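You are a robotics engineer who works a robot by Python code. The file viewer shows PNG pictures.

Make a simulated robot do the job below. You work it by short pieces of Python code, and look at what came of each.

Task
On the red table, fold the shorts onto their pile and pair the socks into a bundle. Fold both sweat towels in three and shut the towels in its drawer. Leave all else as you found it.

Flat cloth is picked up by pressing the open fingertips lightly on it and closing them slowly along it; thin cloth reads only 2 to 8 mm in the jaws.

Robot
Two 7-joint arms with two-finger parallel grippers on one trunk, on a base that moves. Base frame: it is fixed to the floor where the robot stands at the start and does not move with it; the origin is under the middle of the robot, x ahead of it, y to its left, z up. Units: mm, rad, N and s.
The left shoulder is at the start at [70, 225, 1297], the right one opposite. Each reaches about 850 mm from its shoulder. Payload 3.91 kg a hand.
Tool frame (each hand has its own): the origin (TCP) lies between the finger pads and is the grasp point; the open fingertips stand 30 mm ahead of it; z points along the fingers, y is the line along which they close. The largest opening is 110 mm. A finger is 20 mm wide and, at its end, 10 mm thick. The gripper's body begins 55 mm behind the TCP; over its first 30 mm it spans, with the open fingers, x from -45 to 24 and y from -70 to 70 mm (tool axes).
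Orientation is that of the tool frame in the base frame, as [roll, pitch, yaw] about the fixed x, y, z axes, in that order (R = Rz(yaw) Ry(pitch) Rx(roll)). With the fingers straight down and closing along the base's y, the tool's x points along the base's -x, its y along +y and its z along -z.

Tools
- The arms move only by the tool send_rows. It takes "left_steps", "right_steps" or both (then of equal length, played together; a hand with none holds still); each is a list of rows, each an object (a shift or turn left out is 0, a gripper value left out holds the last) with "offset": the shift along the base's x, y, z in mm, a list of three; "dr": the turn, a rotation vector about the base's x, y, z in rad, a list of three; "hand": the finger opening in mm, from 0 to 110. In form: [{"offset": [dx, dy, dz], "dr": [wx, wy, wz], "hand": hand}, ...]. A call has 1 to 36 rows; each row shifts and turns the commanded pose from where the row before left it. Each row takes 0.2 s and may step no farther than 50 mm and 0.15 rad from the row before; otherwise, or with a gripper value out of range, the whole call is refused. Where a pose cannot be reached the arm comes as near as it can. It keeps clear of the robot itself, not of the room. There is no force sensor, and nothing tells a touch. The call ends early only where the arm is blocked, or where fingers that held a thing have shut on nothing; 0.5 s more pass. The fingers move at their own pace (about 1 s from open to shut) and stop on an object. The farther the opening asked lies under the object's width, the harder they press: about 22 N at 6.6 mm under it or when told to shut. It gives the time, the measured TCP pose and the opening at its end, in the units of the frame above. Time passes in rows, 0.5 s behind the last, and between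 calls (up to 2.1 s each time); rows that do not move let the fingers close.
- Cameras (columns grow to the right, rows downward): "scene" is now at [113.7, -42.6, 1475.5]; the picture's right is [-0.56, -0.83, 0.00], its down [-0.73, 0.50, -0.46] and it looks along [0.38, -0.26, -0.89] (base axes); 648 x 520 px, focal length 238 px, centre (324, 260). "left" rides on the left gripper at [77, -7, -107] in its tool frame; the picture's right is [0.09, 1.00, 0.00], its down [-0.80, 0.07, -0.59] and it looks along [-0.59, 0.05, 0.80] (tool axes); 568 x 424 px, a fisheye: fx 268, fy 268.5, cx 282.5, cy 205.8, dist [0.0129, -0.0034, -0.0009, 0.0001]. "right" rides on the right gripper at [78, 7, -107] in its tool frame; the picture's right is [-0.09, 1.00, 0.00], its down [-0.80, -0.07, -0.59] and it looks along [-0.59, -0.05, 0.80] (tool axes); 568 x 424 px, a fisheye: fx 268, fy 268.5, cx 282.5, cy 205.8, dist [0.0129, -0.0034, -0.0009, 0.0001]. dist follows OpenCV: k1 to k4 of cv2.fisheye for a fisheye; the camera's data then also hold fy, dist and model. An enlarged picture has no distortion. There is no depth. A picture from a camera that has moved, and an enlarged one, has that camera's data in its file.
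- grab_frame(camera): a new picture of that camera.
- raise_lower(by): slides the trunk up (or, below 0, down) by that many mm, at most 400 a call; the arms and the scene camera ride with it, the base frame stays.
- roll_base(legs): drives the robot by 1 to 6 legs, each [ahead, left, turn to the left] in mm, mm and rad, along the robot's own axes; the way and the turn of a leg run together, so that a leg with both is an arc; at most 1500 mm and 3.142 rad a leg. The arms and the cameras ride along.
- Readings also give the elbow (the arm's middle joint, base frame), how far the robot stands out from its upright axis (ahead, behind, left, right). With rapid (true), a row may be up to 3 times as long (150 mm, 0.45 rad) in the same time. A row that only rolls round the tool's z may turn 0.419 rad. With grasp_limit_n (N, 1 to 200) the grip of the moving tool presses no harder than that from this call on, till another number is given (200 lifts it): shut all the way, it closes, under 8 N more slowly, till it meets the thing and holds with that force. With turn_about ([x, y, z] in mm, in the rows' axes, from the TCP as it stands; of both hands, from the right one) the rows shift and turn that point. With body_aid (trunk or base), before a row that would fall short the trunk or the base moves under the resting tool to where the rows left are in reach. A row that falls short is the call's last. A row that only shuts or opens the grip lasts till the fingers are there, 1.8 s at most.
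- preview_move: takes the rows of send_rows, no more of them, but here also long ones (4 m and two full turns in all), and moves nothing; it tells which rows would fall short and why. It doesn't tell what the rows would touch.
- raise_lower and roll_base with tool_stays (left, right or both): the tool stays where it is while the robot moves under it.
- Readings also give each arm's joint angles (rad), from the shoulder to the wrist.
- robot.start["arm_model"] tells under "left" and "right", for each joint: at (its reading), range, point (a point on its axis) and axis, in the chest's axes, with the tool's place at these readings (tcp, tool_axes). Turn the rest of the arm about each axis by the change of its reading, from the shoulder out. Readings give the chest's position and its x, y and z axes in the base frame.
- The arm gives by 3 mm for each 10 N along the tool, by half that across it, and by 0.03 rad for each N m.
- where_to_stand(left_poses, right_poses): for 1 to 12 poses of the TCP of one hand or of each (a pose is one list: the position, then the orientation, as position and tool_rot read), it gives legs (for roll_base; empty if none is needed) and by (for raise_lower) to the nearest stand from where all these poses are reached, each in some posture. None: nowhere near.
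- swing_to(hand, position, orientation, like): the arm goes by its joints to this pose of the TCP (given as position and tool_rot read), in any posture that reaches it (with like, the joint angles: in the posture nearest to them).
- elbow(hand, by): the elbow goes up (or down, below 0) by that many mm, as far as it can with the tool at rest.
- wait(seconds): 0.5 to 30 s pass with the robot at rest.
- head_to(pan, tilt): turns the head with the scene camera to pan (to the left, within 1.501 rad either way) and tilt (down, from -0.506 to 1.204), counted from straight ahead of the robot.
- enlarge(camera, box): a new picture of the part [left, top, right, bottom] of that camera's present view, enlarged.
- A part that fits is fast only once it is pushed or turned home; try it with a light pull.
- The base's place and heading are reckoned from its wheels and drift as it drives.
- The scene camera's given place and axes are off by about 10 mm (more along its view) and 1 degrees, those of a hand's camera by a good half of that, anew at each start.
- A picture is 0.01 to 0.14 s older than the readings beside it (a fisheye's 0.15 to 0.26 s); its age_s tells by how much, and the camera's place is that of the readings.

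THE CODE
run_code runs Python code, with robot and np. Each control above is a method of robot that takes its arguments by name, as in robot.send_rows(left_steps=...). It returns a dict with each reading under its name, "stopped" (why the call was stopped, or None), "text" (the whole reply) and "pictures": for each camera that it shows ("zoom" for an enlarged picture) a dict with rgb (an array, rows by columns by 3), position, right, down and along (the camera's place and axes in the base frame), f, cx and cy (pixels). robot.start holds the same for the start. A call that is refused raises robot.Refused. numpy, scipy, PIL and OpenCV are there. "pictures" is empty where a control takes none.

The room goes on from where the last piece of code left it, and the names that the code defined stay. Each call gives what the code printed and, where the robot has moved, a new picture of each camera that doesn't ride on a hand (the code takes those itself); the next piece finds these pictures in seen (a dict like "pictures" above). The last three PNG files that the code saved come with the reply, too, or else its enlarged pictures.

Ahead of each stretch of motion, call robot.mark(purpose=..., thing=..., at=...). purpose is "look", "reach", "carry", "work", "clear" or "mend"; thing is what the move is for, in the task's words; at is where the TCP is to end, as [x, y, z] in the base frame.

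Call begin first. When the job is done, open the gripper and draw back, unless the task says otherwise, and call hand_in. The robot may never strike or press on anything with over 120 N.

Request:
begin()

```text
The code runs in /workdir/runs/start0.
clock: 0.0
left_position: [442.9, 21.0, 901.3]
left_tool_rot: [3.14, -0.002, 3.142]
left_grip_width: 109.8
left_joint angles: [0.154, -0.08, -0.499, 1.698, 0.012, -1.869, 0.492]
left_elbow: [133.0, 191.0, 1005.0]
right_position: [415.1, -370.3, 910.3]
right_tool_rot: [3.142, -0.002, 3.14]
right_grip_width: 109.8
right_joint angles: [1.354, 1.257, -1.714, 1.789, -1.241, -0.141, 2.086]
right_elbow: [179.0, -504.0, 1271.0]
trunk travel left (down, up): [-792.0, 148.0]
robot x, y, heading: [1.3, -4.5, -0.003]
stands out: [490.0, 260.0, 280.0, 570.0]
chest position: [4.3, -2.5, 1297.3]
chest axes: [[1.0, 0.0, -0.0033], [0.0, 1.0, 0.0019], [0.0033, -0.0019, 1.0]]
head pan, tilt: [-0.595, 1.086]
at 0 s; pictures: scene
```

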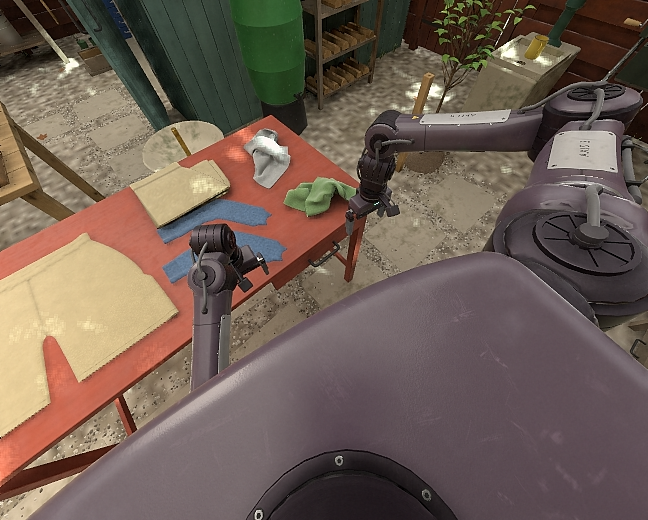

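```python
import json
print(robot.start.keys())
for k,v in robot.start.items():
    if k not in ('pictures','text'): print(k, v)
p=robot.start['pictures']['scene']
print({k:v for k,v in p.items() if k!='rgb'})
from PIL import Image
def save(p,name,scale=1):
    im=Image.fromarray(p['rgb'] if isinstance(p,dict) else p)
    if scale!=1: im=im.resize((int(im.width*scale),int(im.height*scale)),Image.LANCZOS)
    im.save(name)
r=robot.enlarge(camera='scene',box=[120,100,390,320])
z=r['pictures']['zoom']; print({k:v for k,v in z.items() if k!='rgb'}, z['rgb'].shape)
save(z,'z1.png')
r=robot.grab_frame(camera='left'); save(r['pictures']['left'],'l.png'); print({k:v for k,v in r['pictures']['left'].items() if k!='rgb'})
r=robot.grab_frame(camera='right'); save(r['pictures']['right'],'r.png')
```

```text
dict_keys(['stopped', 'text', 'clock', 'left_position', 'left_tool_rot', 'left_grip_width', 'left_joint angles', 'left_elbow', 'right_position', 'right_tool_rot', 'right_grip_width', 'right_joint angles', 'right_elbow', 'trunk travel left (down, up)', 'robot x, y, heading', 'stands out', 'chest position', 'chest axes', 'head pan, tilt', 'pictures', 'arm_model'])
stopped None
clock 0.0
left_position [442.9, 21.0, 901.3]
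left_tool_rot [3.14, -0.002, 3.142]
left_grip_width 109.8
left_joint angles [0.154, -0.08, -0.499, 1.698, 0.012, -1.869, 0.492]
left_elbow [133.0, 191.0, 1005.0]
right_position [415.1, -370.3, 910.3]
right_tool_rot [3.142, -0.002, 3.14]
right_grip_width 109.8
right_joint angles [1.354, 1.257, -1.714, 1.789, -1.241, -0.141, 2.086]
right_elbow [179.0, -504.0, 1271.0]
trunk travel left (down, up) [-792.0, 148.0]
robot x, y, heading [1.3, -4.5, -0.003]
stands out [490.0, 260.0, 280.0, 570.0]
chest position [4.3, -2.5, 1297.3]
chest axes [[1.0, 0.0, -0.0033], [0.0, 1.0, 0.0019], [0.0033, -0.0019, 1.0]]
head pan, tilt [-0.595, 1.086]
arm_model {'left': {'at': [0.15376, -0.08011, -0.49882, 1.69821, 0.01274, -1.86925, 0.49236], 'range': [[-1.15192, 2.96706], [-0.40143, 2.56563], [-2.56563, 2.56563], [0.03491, 2.51327], [-1.46608, 1.46608], [-2.00713, 2.00713], [-3.00197, 3.00197]], 'point': [[65.7, 157.5, 0.1], [65.7, 227.5, 0.0], [79.8, 220.1, -88.6], [129.7, 193.4, -291.8], [372.9, 58.8, -225.5], [435.9, 25.0, -203.0], [436.2, 24.8, -258.0]], 'axis': [[0.0, -1.0, 0.0019], [0.9877, 0.0003, 0.1565], [-0.156, 0.0818, 0.9844], [-0.4835, -0.8754, -0.0039], [-0.2642, 0.1417, 0.954], [-0.4728, -0.8812, 0.0], [-0.0052, 0.0028, 1.0]], 'slides': [False, False, False, False, False, False, False], 'tcp': [436.9, 24.5, -393.0], 'tool_axes': [[-1.0, 0.0001, -0.0052], [0.0001, 1.0, -0.0028], [0.0052, -0.0028, -1.0]]}, 'right': {'at': [1.3535, 1.25576, -1.71356, 1.78879, -1.24163, -0.14155, 2.08637], 'range': [[-1.15192, 2.96706], [-0.40143, 2.56563], [-2.56563, 2.56563], [0.03491, 2.51327], [-1.46608, 1.46608], [-2.00713, 2.00713], [-3.00197, 3.00197]], 'point': [[65.7, -152.5, 0.7], [65.7, -222.5, 0.8], [93.0, -308.1, -4.9], [174.3, -501.7, -25.1], [412.9, -375.2, -118.4], [408.1, -366.2, -192.7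], [408.4, -366.4, -247.7]], 'axis': [[0.0, -1.0, 0.0019], [-0.2123, -0.0018, -0.9772], [0.3027, -0.9509, -0.064], [0.3423, 0.0458, 0.9385], [0.4879, -0.8622, -0.1359], [0.8705, 0.4922, 0.0029], [0.0051, -0.0032, -1.0]], 'slides': [False, False, False, False, False, False, False], 'tcp': [409.1, -366.8, -382.7], 'tool_axes': [[-1.0, 0.001, -0.0051], [0.001, 1.0, -0.0032], [0.0051, -0.0032, -1.0]]}}
{'position': array([ 113.7,  -42.6, 1475.5]), 'right': array([-5.600e-01, -8.285e-01,  3.000e-04]), 'down': array([-0.7346,  0.4964, -0.4626]), 'along': array([ 0.3831, -0.2592, -0.8866]), 'f': 238.5, 'cx': 324.0, 'cy': 260.0, 'age_s': 0.099}
{'position': array([ 113.7,  -42.6, 1475.5]), 'right': array([-5.600e-01, -8.285e-01,  3.000e-04]), 'down': array([-0.7346,  0.4964, -0.4626]), 'along': array([ 0.3831, -0.2592, -0.8866]), 'f': 563.8, 'cx': 487.1, 'cy': 378.2, 'age_s': 0.099} (520, 648, 3)
{'position': array([ 366.2,   13.7, 1007.7]), 'right': array([-0.0884,  0.996 ,  0.0015]), 'down': array([0.8015, 0.0702, 0.5939]), 'along': array([ 0.5914,  0.0537, -0.8046]), 'f': 268.0, 'cx': 282.5, 'cy': 205.8, 'fy': 268.5, 'dist': array([ 0.0129, -0.0034, -0.0009,  0.0001]), 'model': 'fisheye', 'age_s': 0.21}
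at 0 s; pictures: z1.png, l.png, r.png
```

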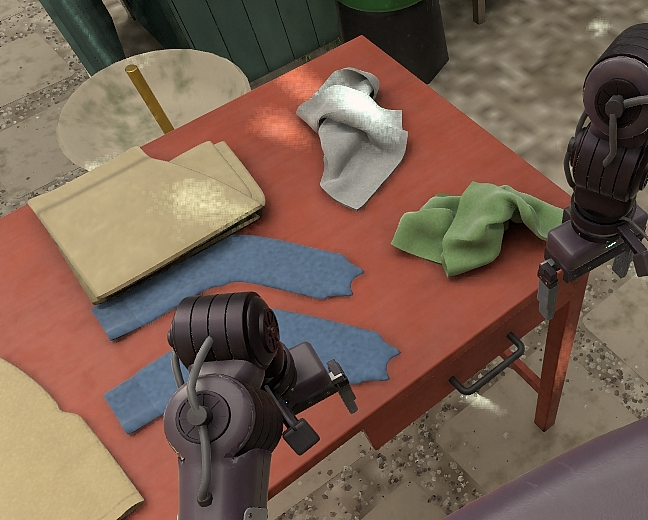

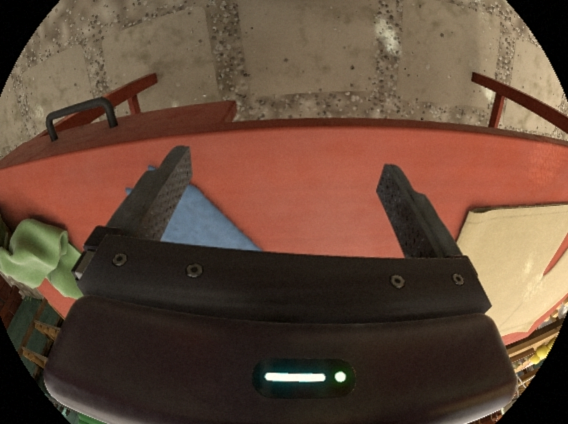

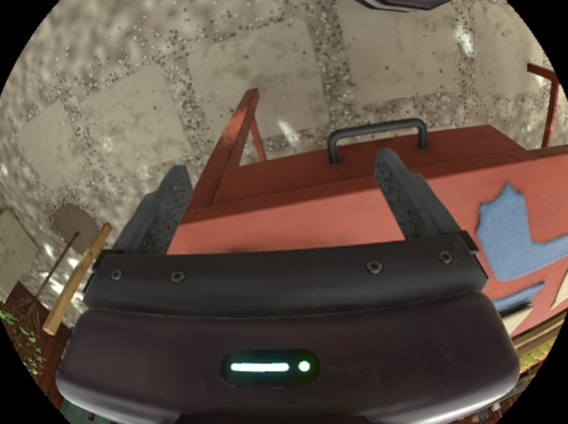

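```python
S0=robot.start['pictures']['scene']
Z0=z
robot.mark(purpose='look',thing='red table',at=[442.9,21,901.3])
r=robot.head_to(pan=0.35,tilt=0.95)
print(r['text'])
r=robot.grab_frame(camera='scene'); S1=r['pictures']['scene']; print({k:v for k,v in S1.items() if k!='rgb'})
save(S1,'s1.png',2)
```

```text
clock: 1.6
left_position: [443.1, 20.6, 901.6]
left_tool_rot: [3.14, -0.002, 3.142]
left_grip_width: 109.8
left_joint angles: [0.155, -0.08, -0.499, 1.696, 0.012, -1.871, 0.494]
left_elbow: [134.0, 191.0, 1006.0]
right_position: [415.3, -370.7, 910.2]
right_tool_rot: [3.14, -0.002, 3.14]
right_grip_width: 109.8
right_joint angles: [1.354, 1.255, -1.714, 1.785, -1.243, -0.14, 2.084]
right_elbow: [179.0, -504.0, 1271.0]
trunk travel left (down, up): [-792.0, 148.0]
robot x, y, heading: [1.3, -4.5, -0.003]
stands out: [490.0, 260.0, 280.0, 570.0]
chest position: [4.3, -2.4, 1297.3]
chest axes: [[1.0, 0.0, -0.0033], [0.0, 1.0, 0.0019], [0.0033, -0.0019, 1.0]]
head pan, tilt: [0.349, 0.951]
{'position': array([ 131.4,   25. , 1485.9]), 'right': array([ 0.3416, -0.9398, -0.0029]), 'down': array([-0.7671, -0.277 , -0.5786]), 'along': array([ 0.543 ,  0.1999, -0.8156]), 'f': 238.5, 'cx': 324.0, 'cy': 260.0, 'age_s': 0.125}
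at 2 s; pictures: scene, s1.png
```

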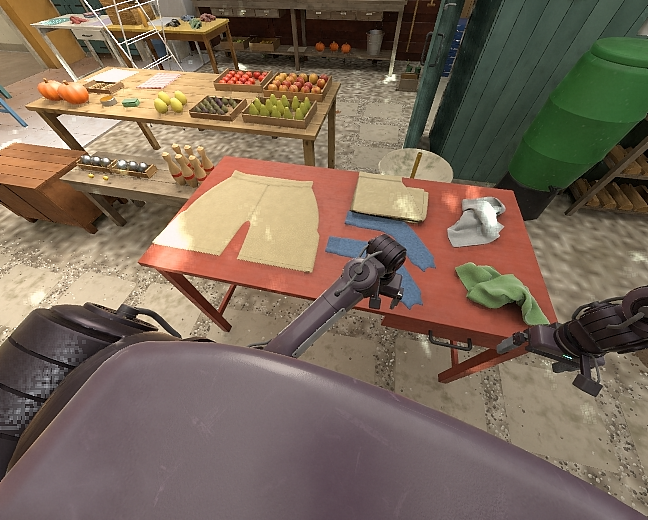

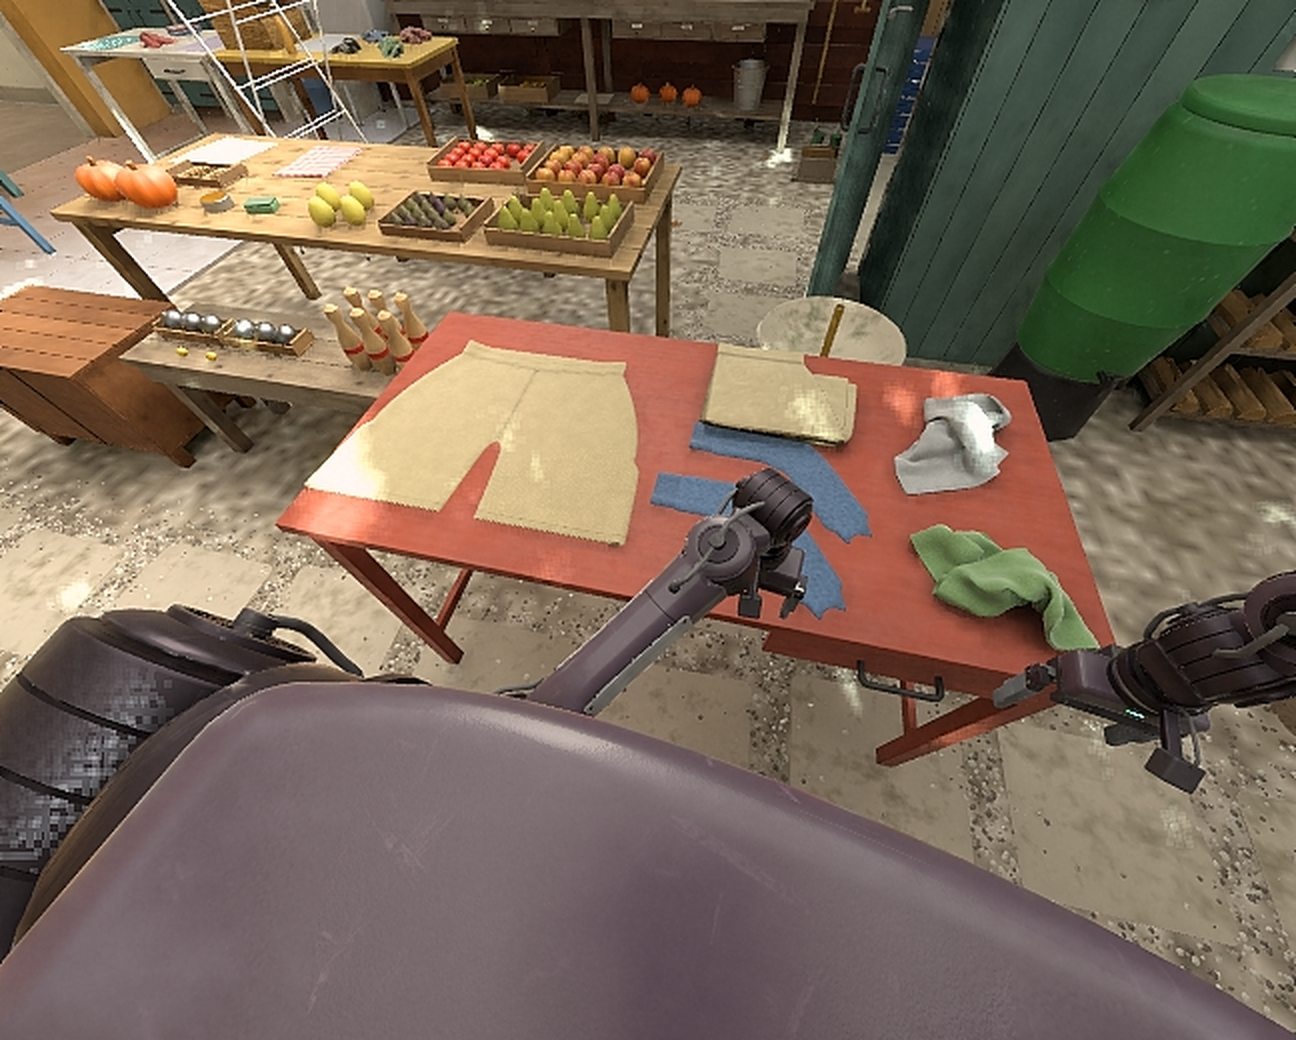

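```python
def zoom(box,name=None,cam='scene',scale=1):
    z=robot.enlarge(camera=cam,box=box)['pictures']['zoom']
    if name: save(z,name,scale)
    return z
Z1=zoom([130,135,340,300],'z1.png',2)
Z2=zoom([340,160,440,240],'z2.png',2)
Z3=zoom([390,170,580,360],'z3.png',2)
```

```text
Traceback (most recent call last):
  File "code3", line 5, in <module>
    Z1=zoom([130,135,340,300],'z1.png',2)
  File "code3", line 2, in zoom
    z=robot.enlarge(camera=cam,box=box)['pictures']['zoom']
      ~~~~~~~~~~~~~^^^^^^^^^^^^^^^^^^^^
Refused: no such camera
at 2 s; pictures: none, as the robot has not moved
```

```python
def zoom(box,name=None,scale=1,cam='scene'):
    z=robot.enlarge(camera=cam,box=box)['pictures']['zoom']
    if name: save(z,name,scale)
    return z
Z1=zoom([130,135,340,300],'z1.png',2)
Z2=zoom([340,160,440,240],'z2.png',2)
Z3=zoom([390,170,580,360],'z3.png',2)
```

```text
at 2 s; pictures: z1.png, z2.png, z3.png
```

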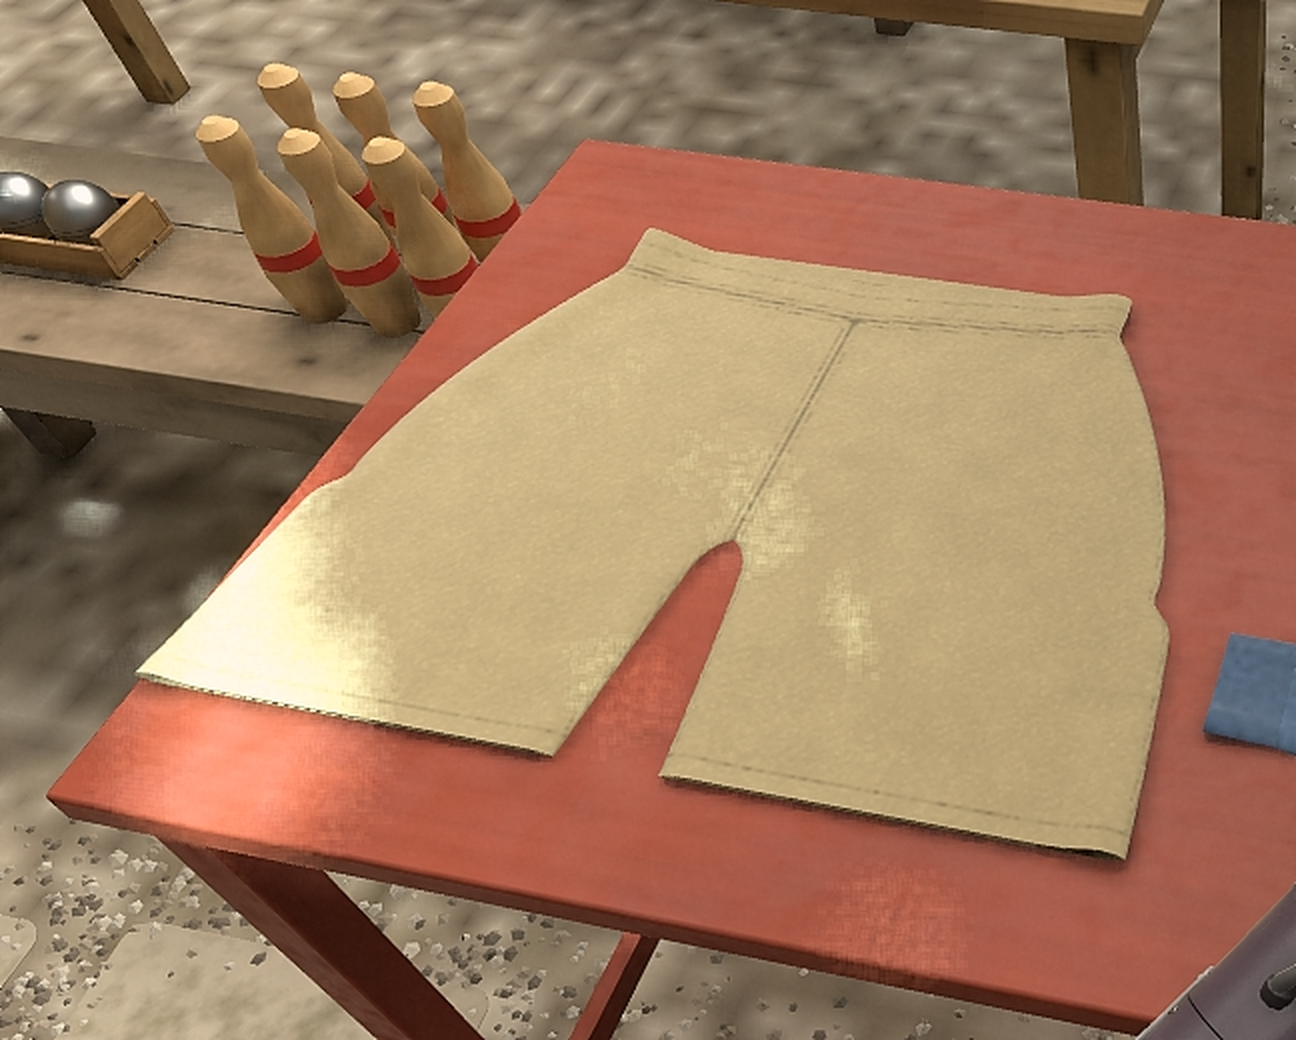

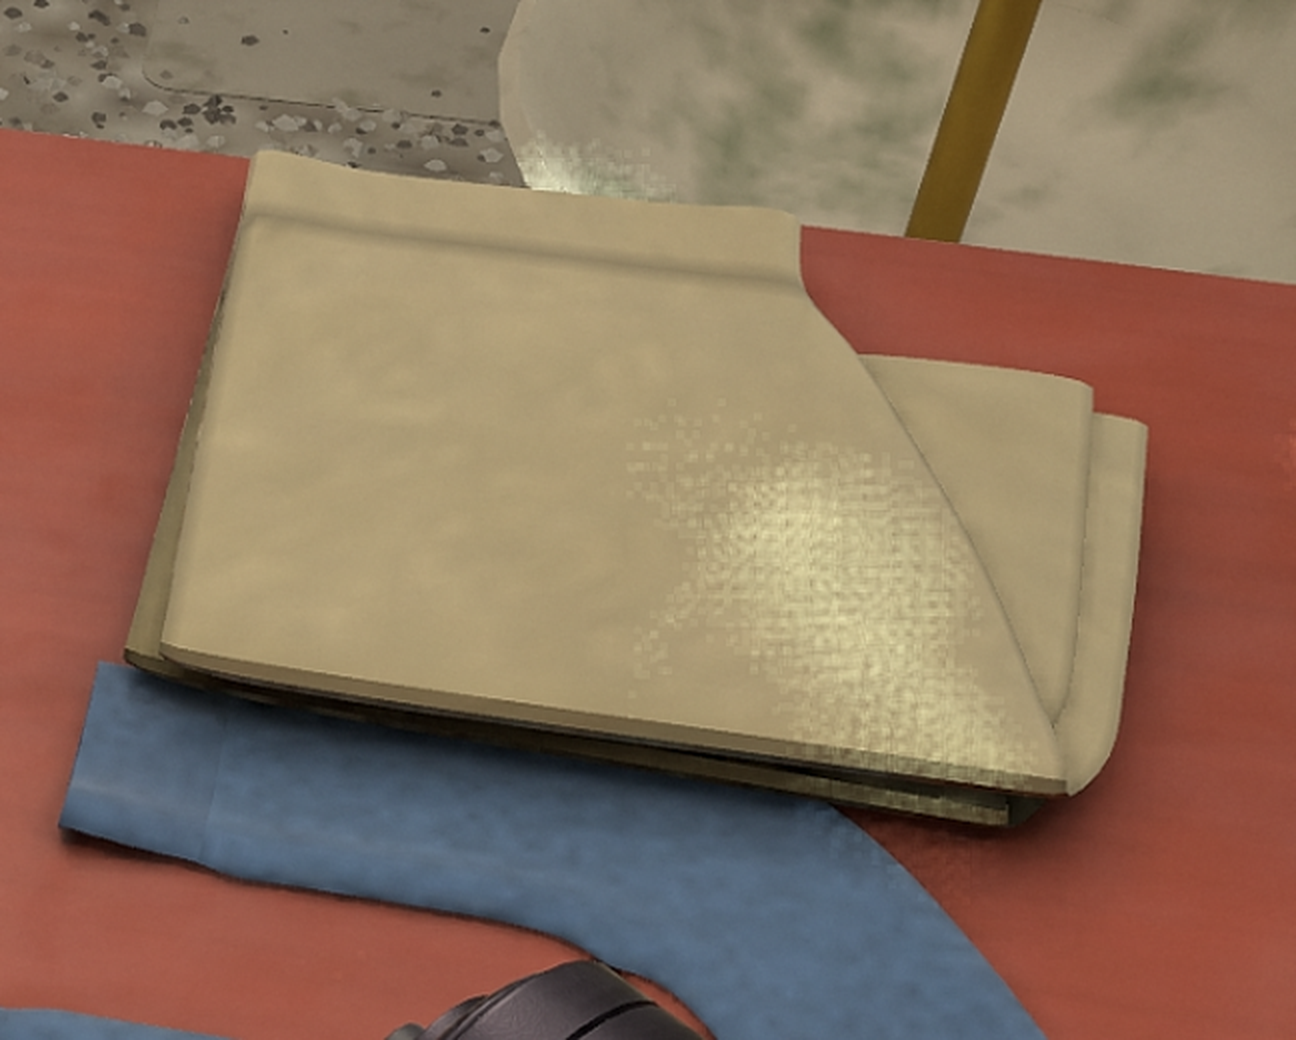

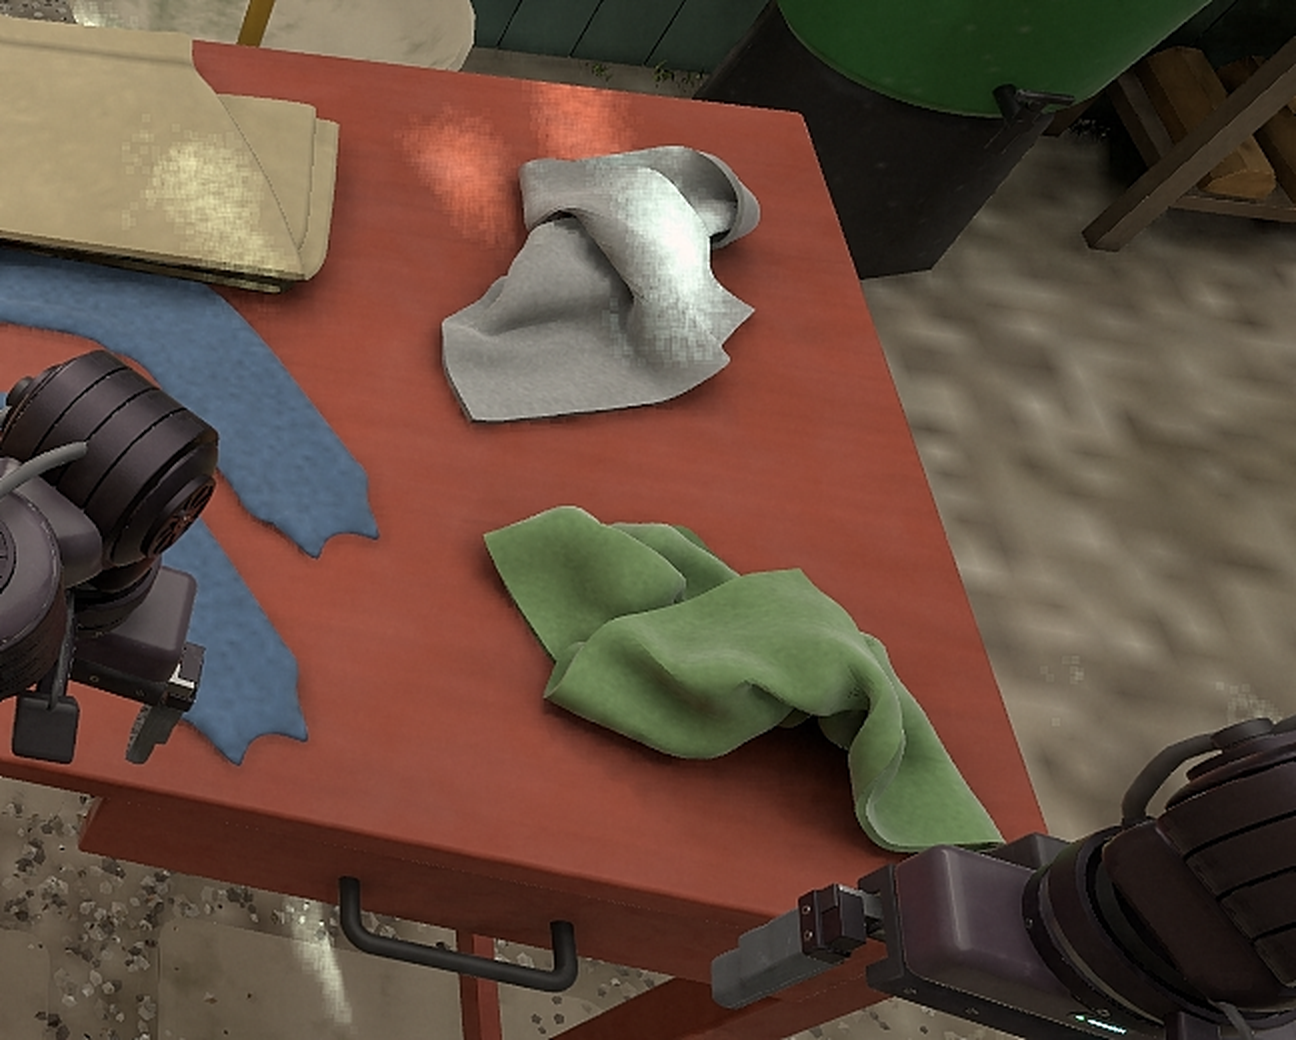

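```python
import cv2
from scipy.spatial.transform import Rotation as Rot
def ray(p,u,v):
    if p.get('model')=='fisheye':
        K=np.array([[p['f'],0,p['cx']],[0,p['fy'],p['cy']],[0,0,1.]])
        x=(u-p['cx'])/p['f']; y=(v-p['cy'])/p['fy']; td=np.hypot(x,y); th=td
        k=p['dist']
        for _ in range(20):
            th=td/(1+k[0]*th**2+k[1]*th**4+k[2]*th**6+k[3]*th**8)
        d=np.array([np.sin(th)*x/max(td,1e-9),np.sin(th)*y/max(td,1e-9),np.cos(th)])
    else:
        d=np.array([(u-p['cx'])/p['f'],(v-p['cy'])/p['f'],1.])
    w=d[0]*np.array(p['right'])+d[1]*np.array(p['down'])+d[2]*np.array(p['along'])
    return np.array(p['position'],float),w/np.linalg.norm(w)
def onz(p,u,v,z):
    o,d=ray(p,u,v); return o+d*(z-o[2])/d[2]
def proj(p,X):
    X=np.atleast_2d(np.array(X,float))-np.array(p['position'])
    x=X@np.array(p['right']); y=X@np.array(p['down']); zz=X@np.array(p['along'])
    if p.get('model')=='fisheye':
        rr=np.hypot(x,y); th=np.arctan2(rr,zz); k=p['dist']
        td=th*(1+k[0]*th**2+k[1]*th**4+k[2]*th**6+k[3]*th**8)
        return np.stack([p['cx']+p['f']*td*x/np.maximum(rr,1e-9),p['cy']+p['fy']*td*y/np.maximum(rr,1e-9)],-1)
    zz=np.where(zz>1,zz,1e-3)
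    return np.stack([p['cx']+p['f']*x/zz,p['cy']+p['f']*y/zz],-1)
def tri(*obs):
    A=np.zeros((3,3));b=np.zeros(3);R=[]
    for p,u,v in obs:
        o,d=ray(p,u,v);M=np.eye(3)-np.outer(d,d);A+=M;b+=M@o;R.append((o,d,M))
    X=np.linalg.solve(A,b)
    return X.round(1),[round(float(np.linalg.norm(M@(X-o))),1) for o,d,M in R]
from PIL import ImageDraw
def ortho(p,z,x0,x1,y0,y1,res=1.0,name=None,grid=50):
    # picture: up = +x, left = +y
    xs=np.arange(x1,x0,-res); ys=np.arange(y1,y0,-res)
    XX,YY=np.meshgrid(xs,ys,indexing='ij')
    P=np.stack([XX.ravel(),YY.ravel(),np.full(XX.size,z)],-1)
    uv=proj(p,P).astype(np.float32).reshape(XX.shape+(2,))
    im=cv2.remap(p['rgb'],uv[...,0],uv[...,1],cv2.INTER_CUBIC)
    I=Image.fromarray(im); 
    if grid:
        ov=Image.new('RGBA',I.size,(0,0,0,0)); D=ImageDraw.Draw(ov)
        for x in np.arange(np.ceil(x0/grid)*grid,x1,grid):
            v=(x1-x)/res; D.line([(0,v),(I.width,v)],fill=(255,255,255,70)); D.text((2,v+1),str(int(x)),fill=(255,255,0,255))
        for y in np.arange(np.ceil(y0/grid)*grid,y1,grid):
            u=(y1-y)/res; D.line([(u,0),(u,I.height)],fill=(255,255,255,70)); D.text((u+2,2),str(int(y)),fill=(255,255,0,255))
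        I=Image.alpha_composite(I.convert('RGBA'),ov).convert('RGB')
    if name: I.save(name)
    return im
def grab(c): return robot.grab_frame(camera=c)['pictures'][c]
L0=grab('left');R0=grab('right')
save(L0,'l.png',2);save(R0,'r.png',2)
```

```text
at 2 s; pictures: l.png, r.png
```

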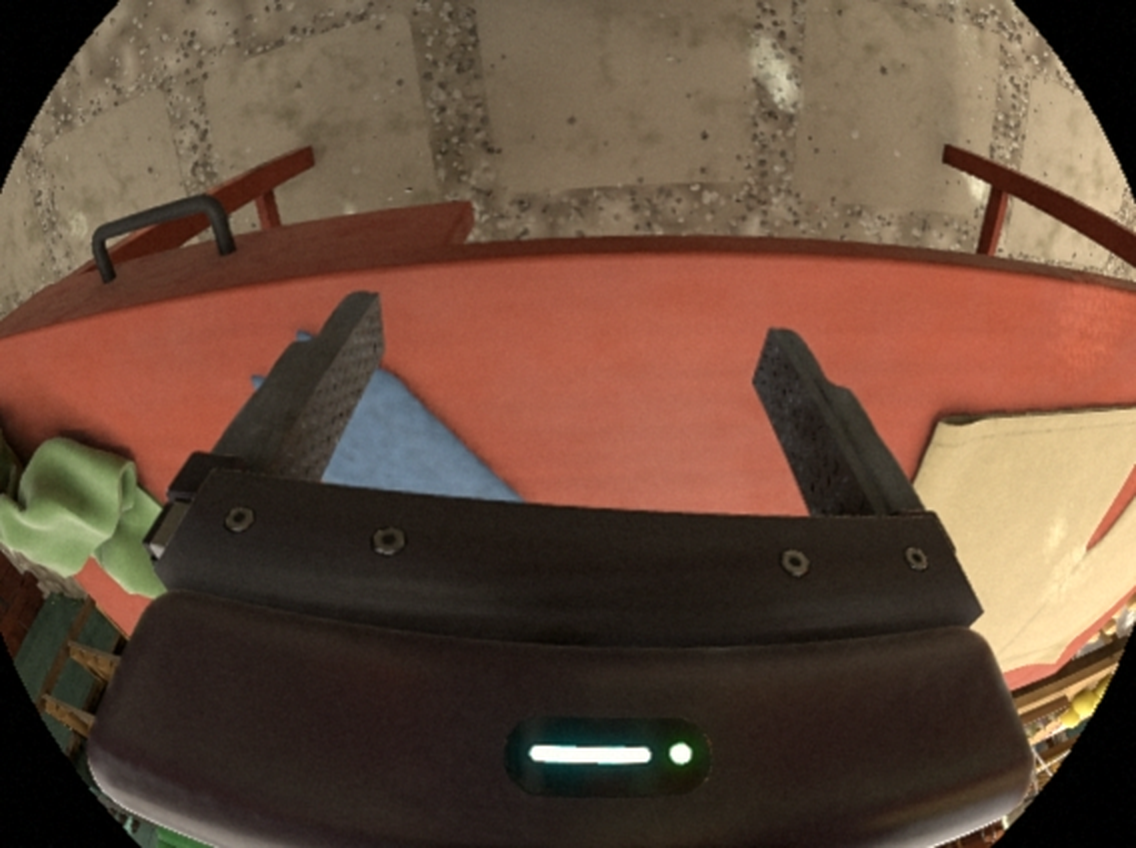

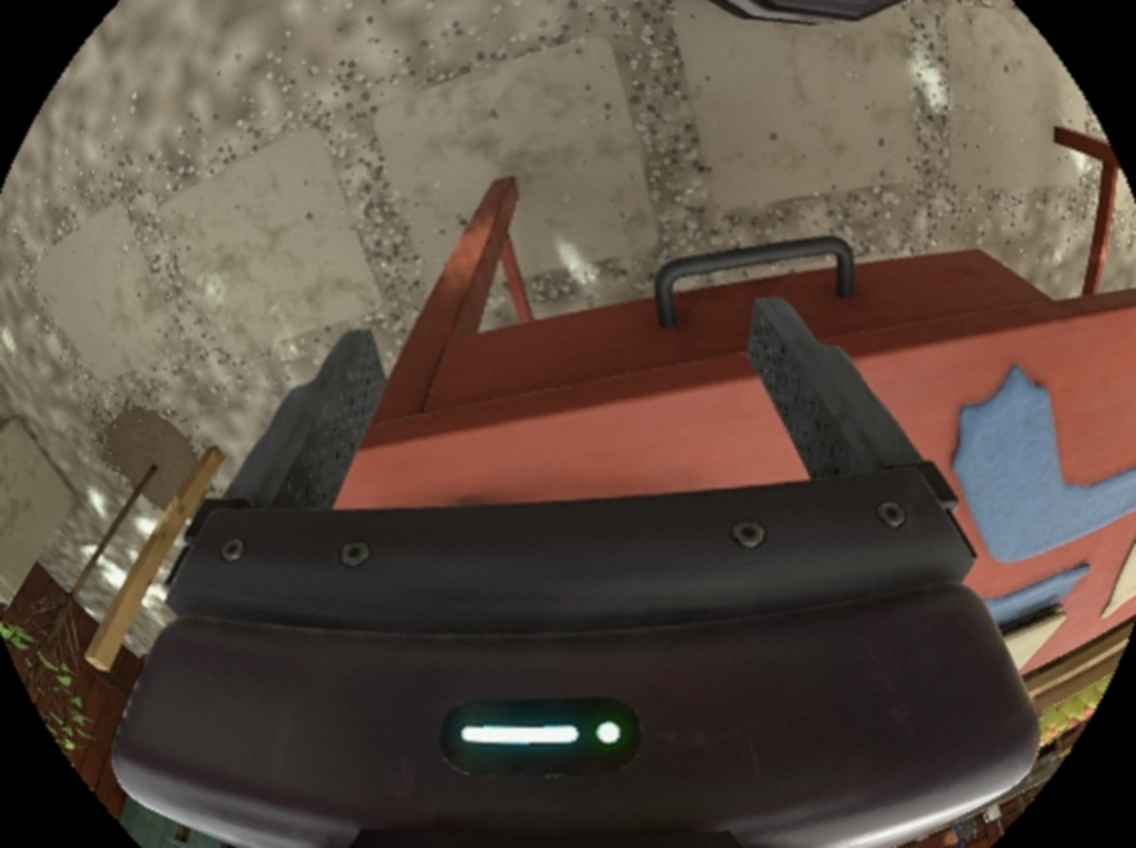

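```python
def T(*o): return tri(*[(p,u/2,v/2) for p,u,v in o])
print('tip1',T((Z3,238,764),(R0,1016,366),(L0,297,331)),T((R0,1016,366),(L0,297,331)))
print('tip2',T((Z3,306,739),(R0,962,408),(L0,252,377)),T((R0,962,408),(L0,252,377)))
print('shorts',T((Z1,1126,858),(L0,942,421)))
print('hb1',T((Z3,349,882),(L0,228,252),(R0,846,294)),T((L0,228,252),(R0,846,294)))
print('hb2',T((Z3,563,926),(L0,108,280),(R0,668,324)),T((L0,108,280),(R0,668,324)))
print('hc1',T((Z3,353,942),(L0,210,203),(R0,840,244)))
print('hc2',T((Z3,563,982),(L0,99,235),(R0,667,272)))
print('drawer ll',T((Z3,80,850),(L0,470,202),(R0,980,251)))
print('foot',T((S1,880,762),(L0,311,150),(R0,512,180)))
```

```text
tip1 (array([ 487. , -108.3,  806.7]), [13.2, 4.5, 9.5]) (array([ 483.9, -102.1,  802. ]), [1.7, 1.7])
tip2 (array([ 516.6, -142.2,  804.3]), [13.2, 4.8, 9.3]) (array([ 513.4, -136.2,  800.1]), [2.0, 2.0])
shorts (array([487. , 199.1, 847.8]), [10.4, 10.4])
hb1 (array([ 478.1, -196.5,  725.5]), [13.8, 10.6, 3.8]) (array([ 475.1, -191.2,  719.1]), [2.5, 2.5])
hb2 (array([ 494.7, -315.9,  724. ]), [12.8, 9.2, 4.2]) (array([ 491.3, -312. ,  719.3]), [2.6, 2.6])
hc1 (array([ 444.8, -204.4,  723.7]), [12.3, 9.4, 3.4])
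hc2 (array([ 460.6, -316.1,  723. ]), [14.2, 10.6, 4.1])
drawer ll (array([458.8, -47.6, 686.8]), [15.4, 13.7, 3.6])
foot (array([ 535.5, -477.3,   19.9]), [26.5, 25.0, 1.7])
at 2 s; pictures: none, as the robot has not moved
```

```python
ortho(S1,800,350,1150,-550,850,res=1.0,name='o.png')
zl=zoom([360,270,420,320],'zl.png',1.5)
zr=zoom([485,320,545,368],'zr.png',1.5)
print(zl['f'],zr['f'])
```

```text
2480.6 2576.0
at 2 s; pictures: o.png, zl.png, zr.png
```

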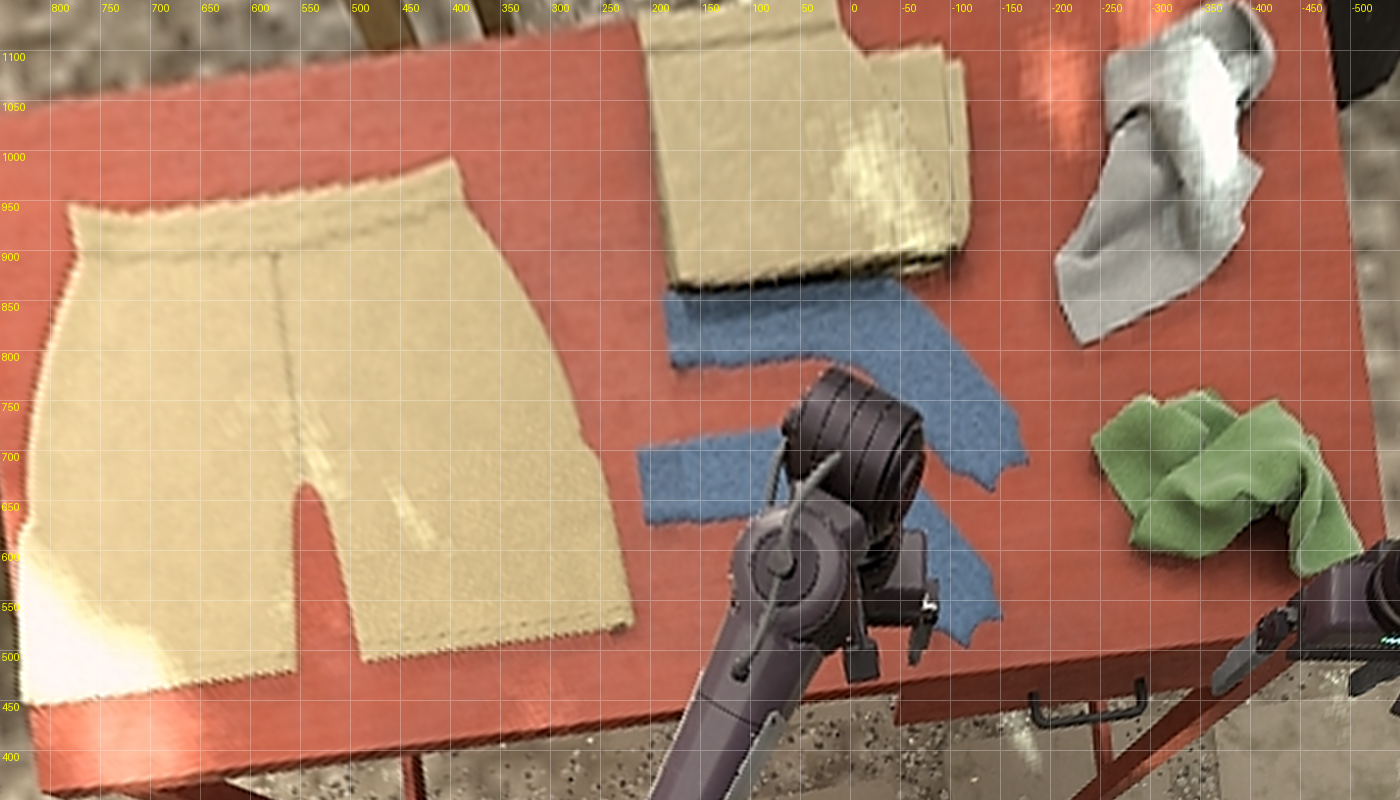

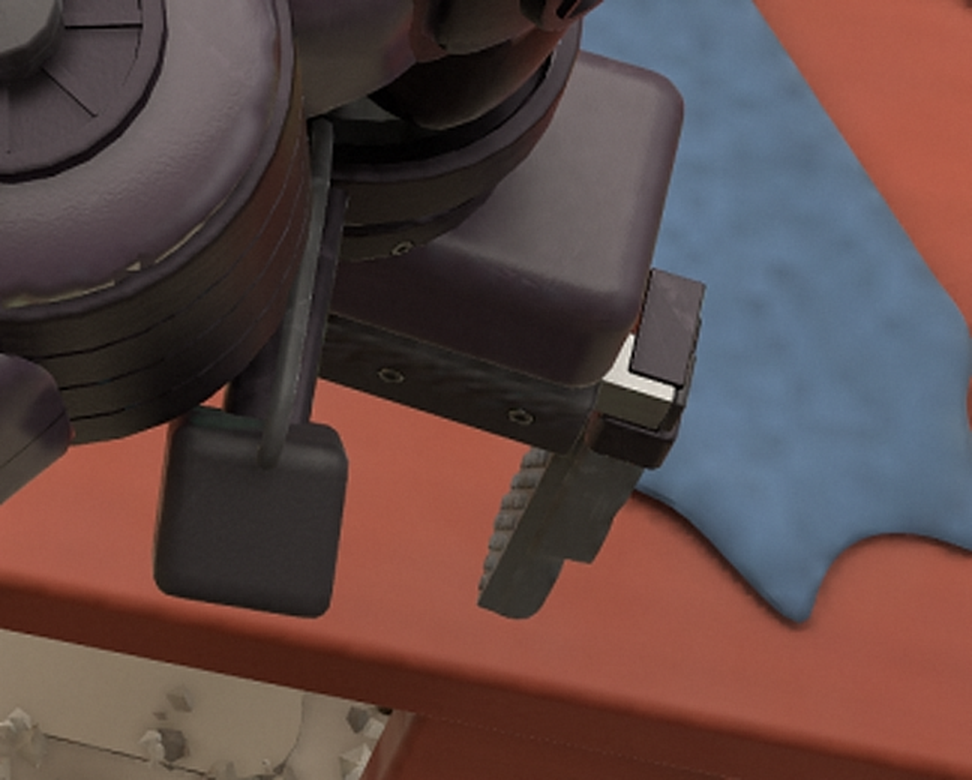

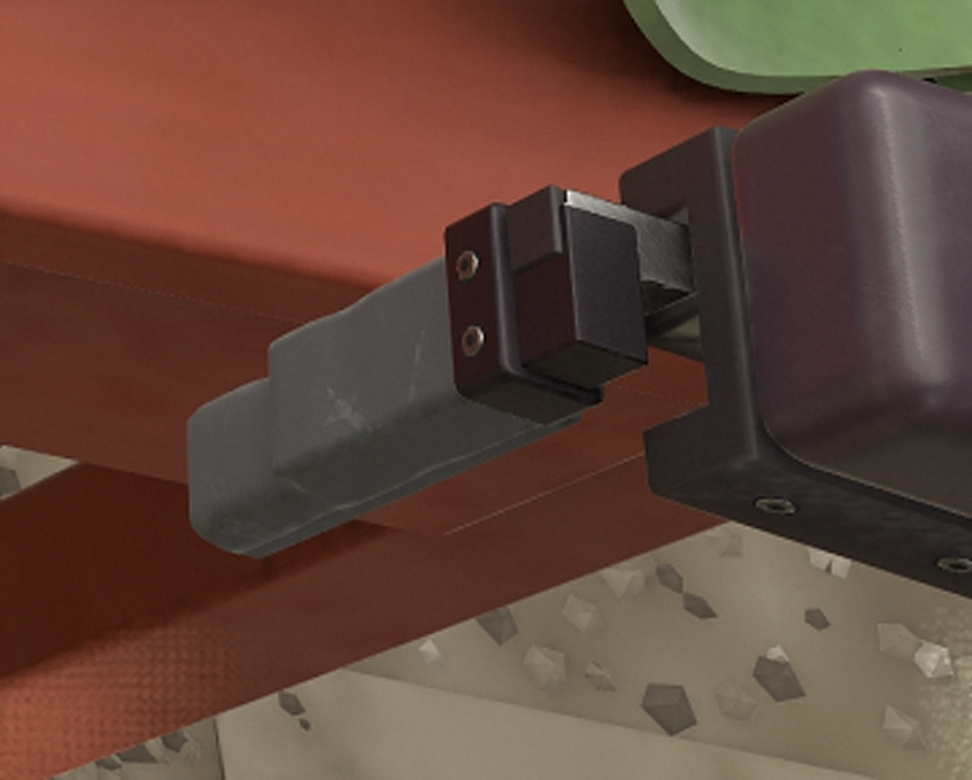

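```python
LZ1=zoom([30,80,250,245],'lz1.png',2,'left')
LZ2=zoom([350,130,568,300],'lz2.png',2,'left')
RZ1=zoom([310,100,568,310],'rz1.png',2,'right')
for z in (LZ1,LZ2,RZ1): print({k:v for k,v in z.items() if k!='rgb'},z['rgb'].shape)
```

```text
{'position': array([ 366.5,   13.2, 1008.1]), 'right': array([-0.0884,  0.996 ,  0.0026]), 'down': array([0.8021, 0.0696, 0.5931]), 'along': array([ 0.5905,  0.0545, -0.8051]), 'f': 402.0, 'cx': 617.1, 'cy': 394.6, 'age_s': 0.202} (568, 568, 3)
{'position': array([ 366.5,   13.2, 1008.1]), 'right': array([-0.0884,  0.996 ,  0.0026]), 'down': array([0.8021, 0.0696, 0.5931]), 'along': array([ 0.5905,  0.0545, -0.8051]), 'f': 341.7, 'cx': -88.0, 'cy': 260.2, 'age_s': 0.202} (568, 568, 3)
{'position': array([ 338.1, -363.6, 1016.7]), 'right': array([0.0882, 0.9961, 0.0022]), 'down': array([ 0.8021, -0.0724,  0.5927]), 'along': array([ 0.5906, -0.0505, -0.8054]), 'f': 132.4, 'cx': 283.8, 'cy': 283.8, 'age_s': 0.184} (568, 568, 3)
at 2 s; pictures: lz1.png, lz2.png, rz1.png
```

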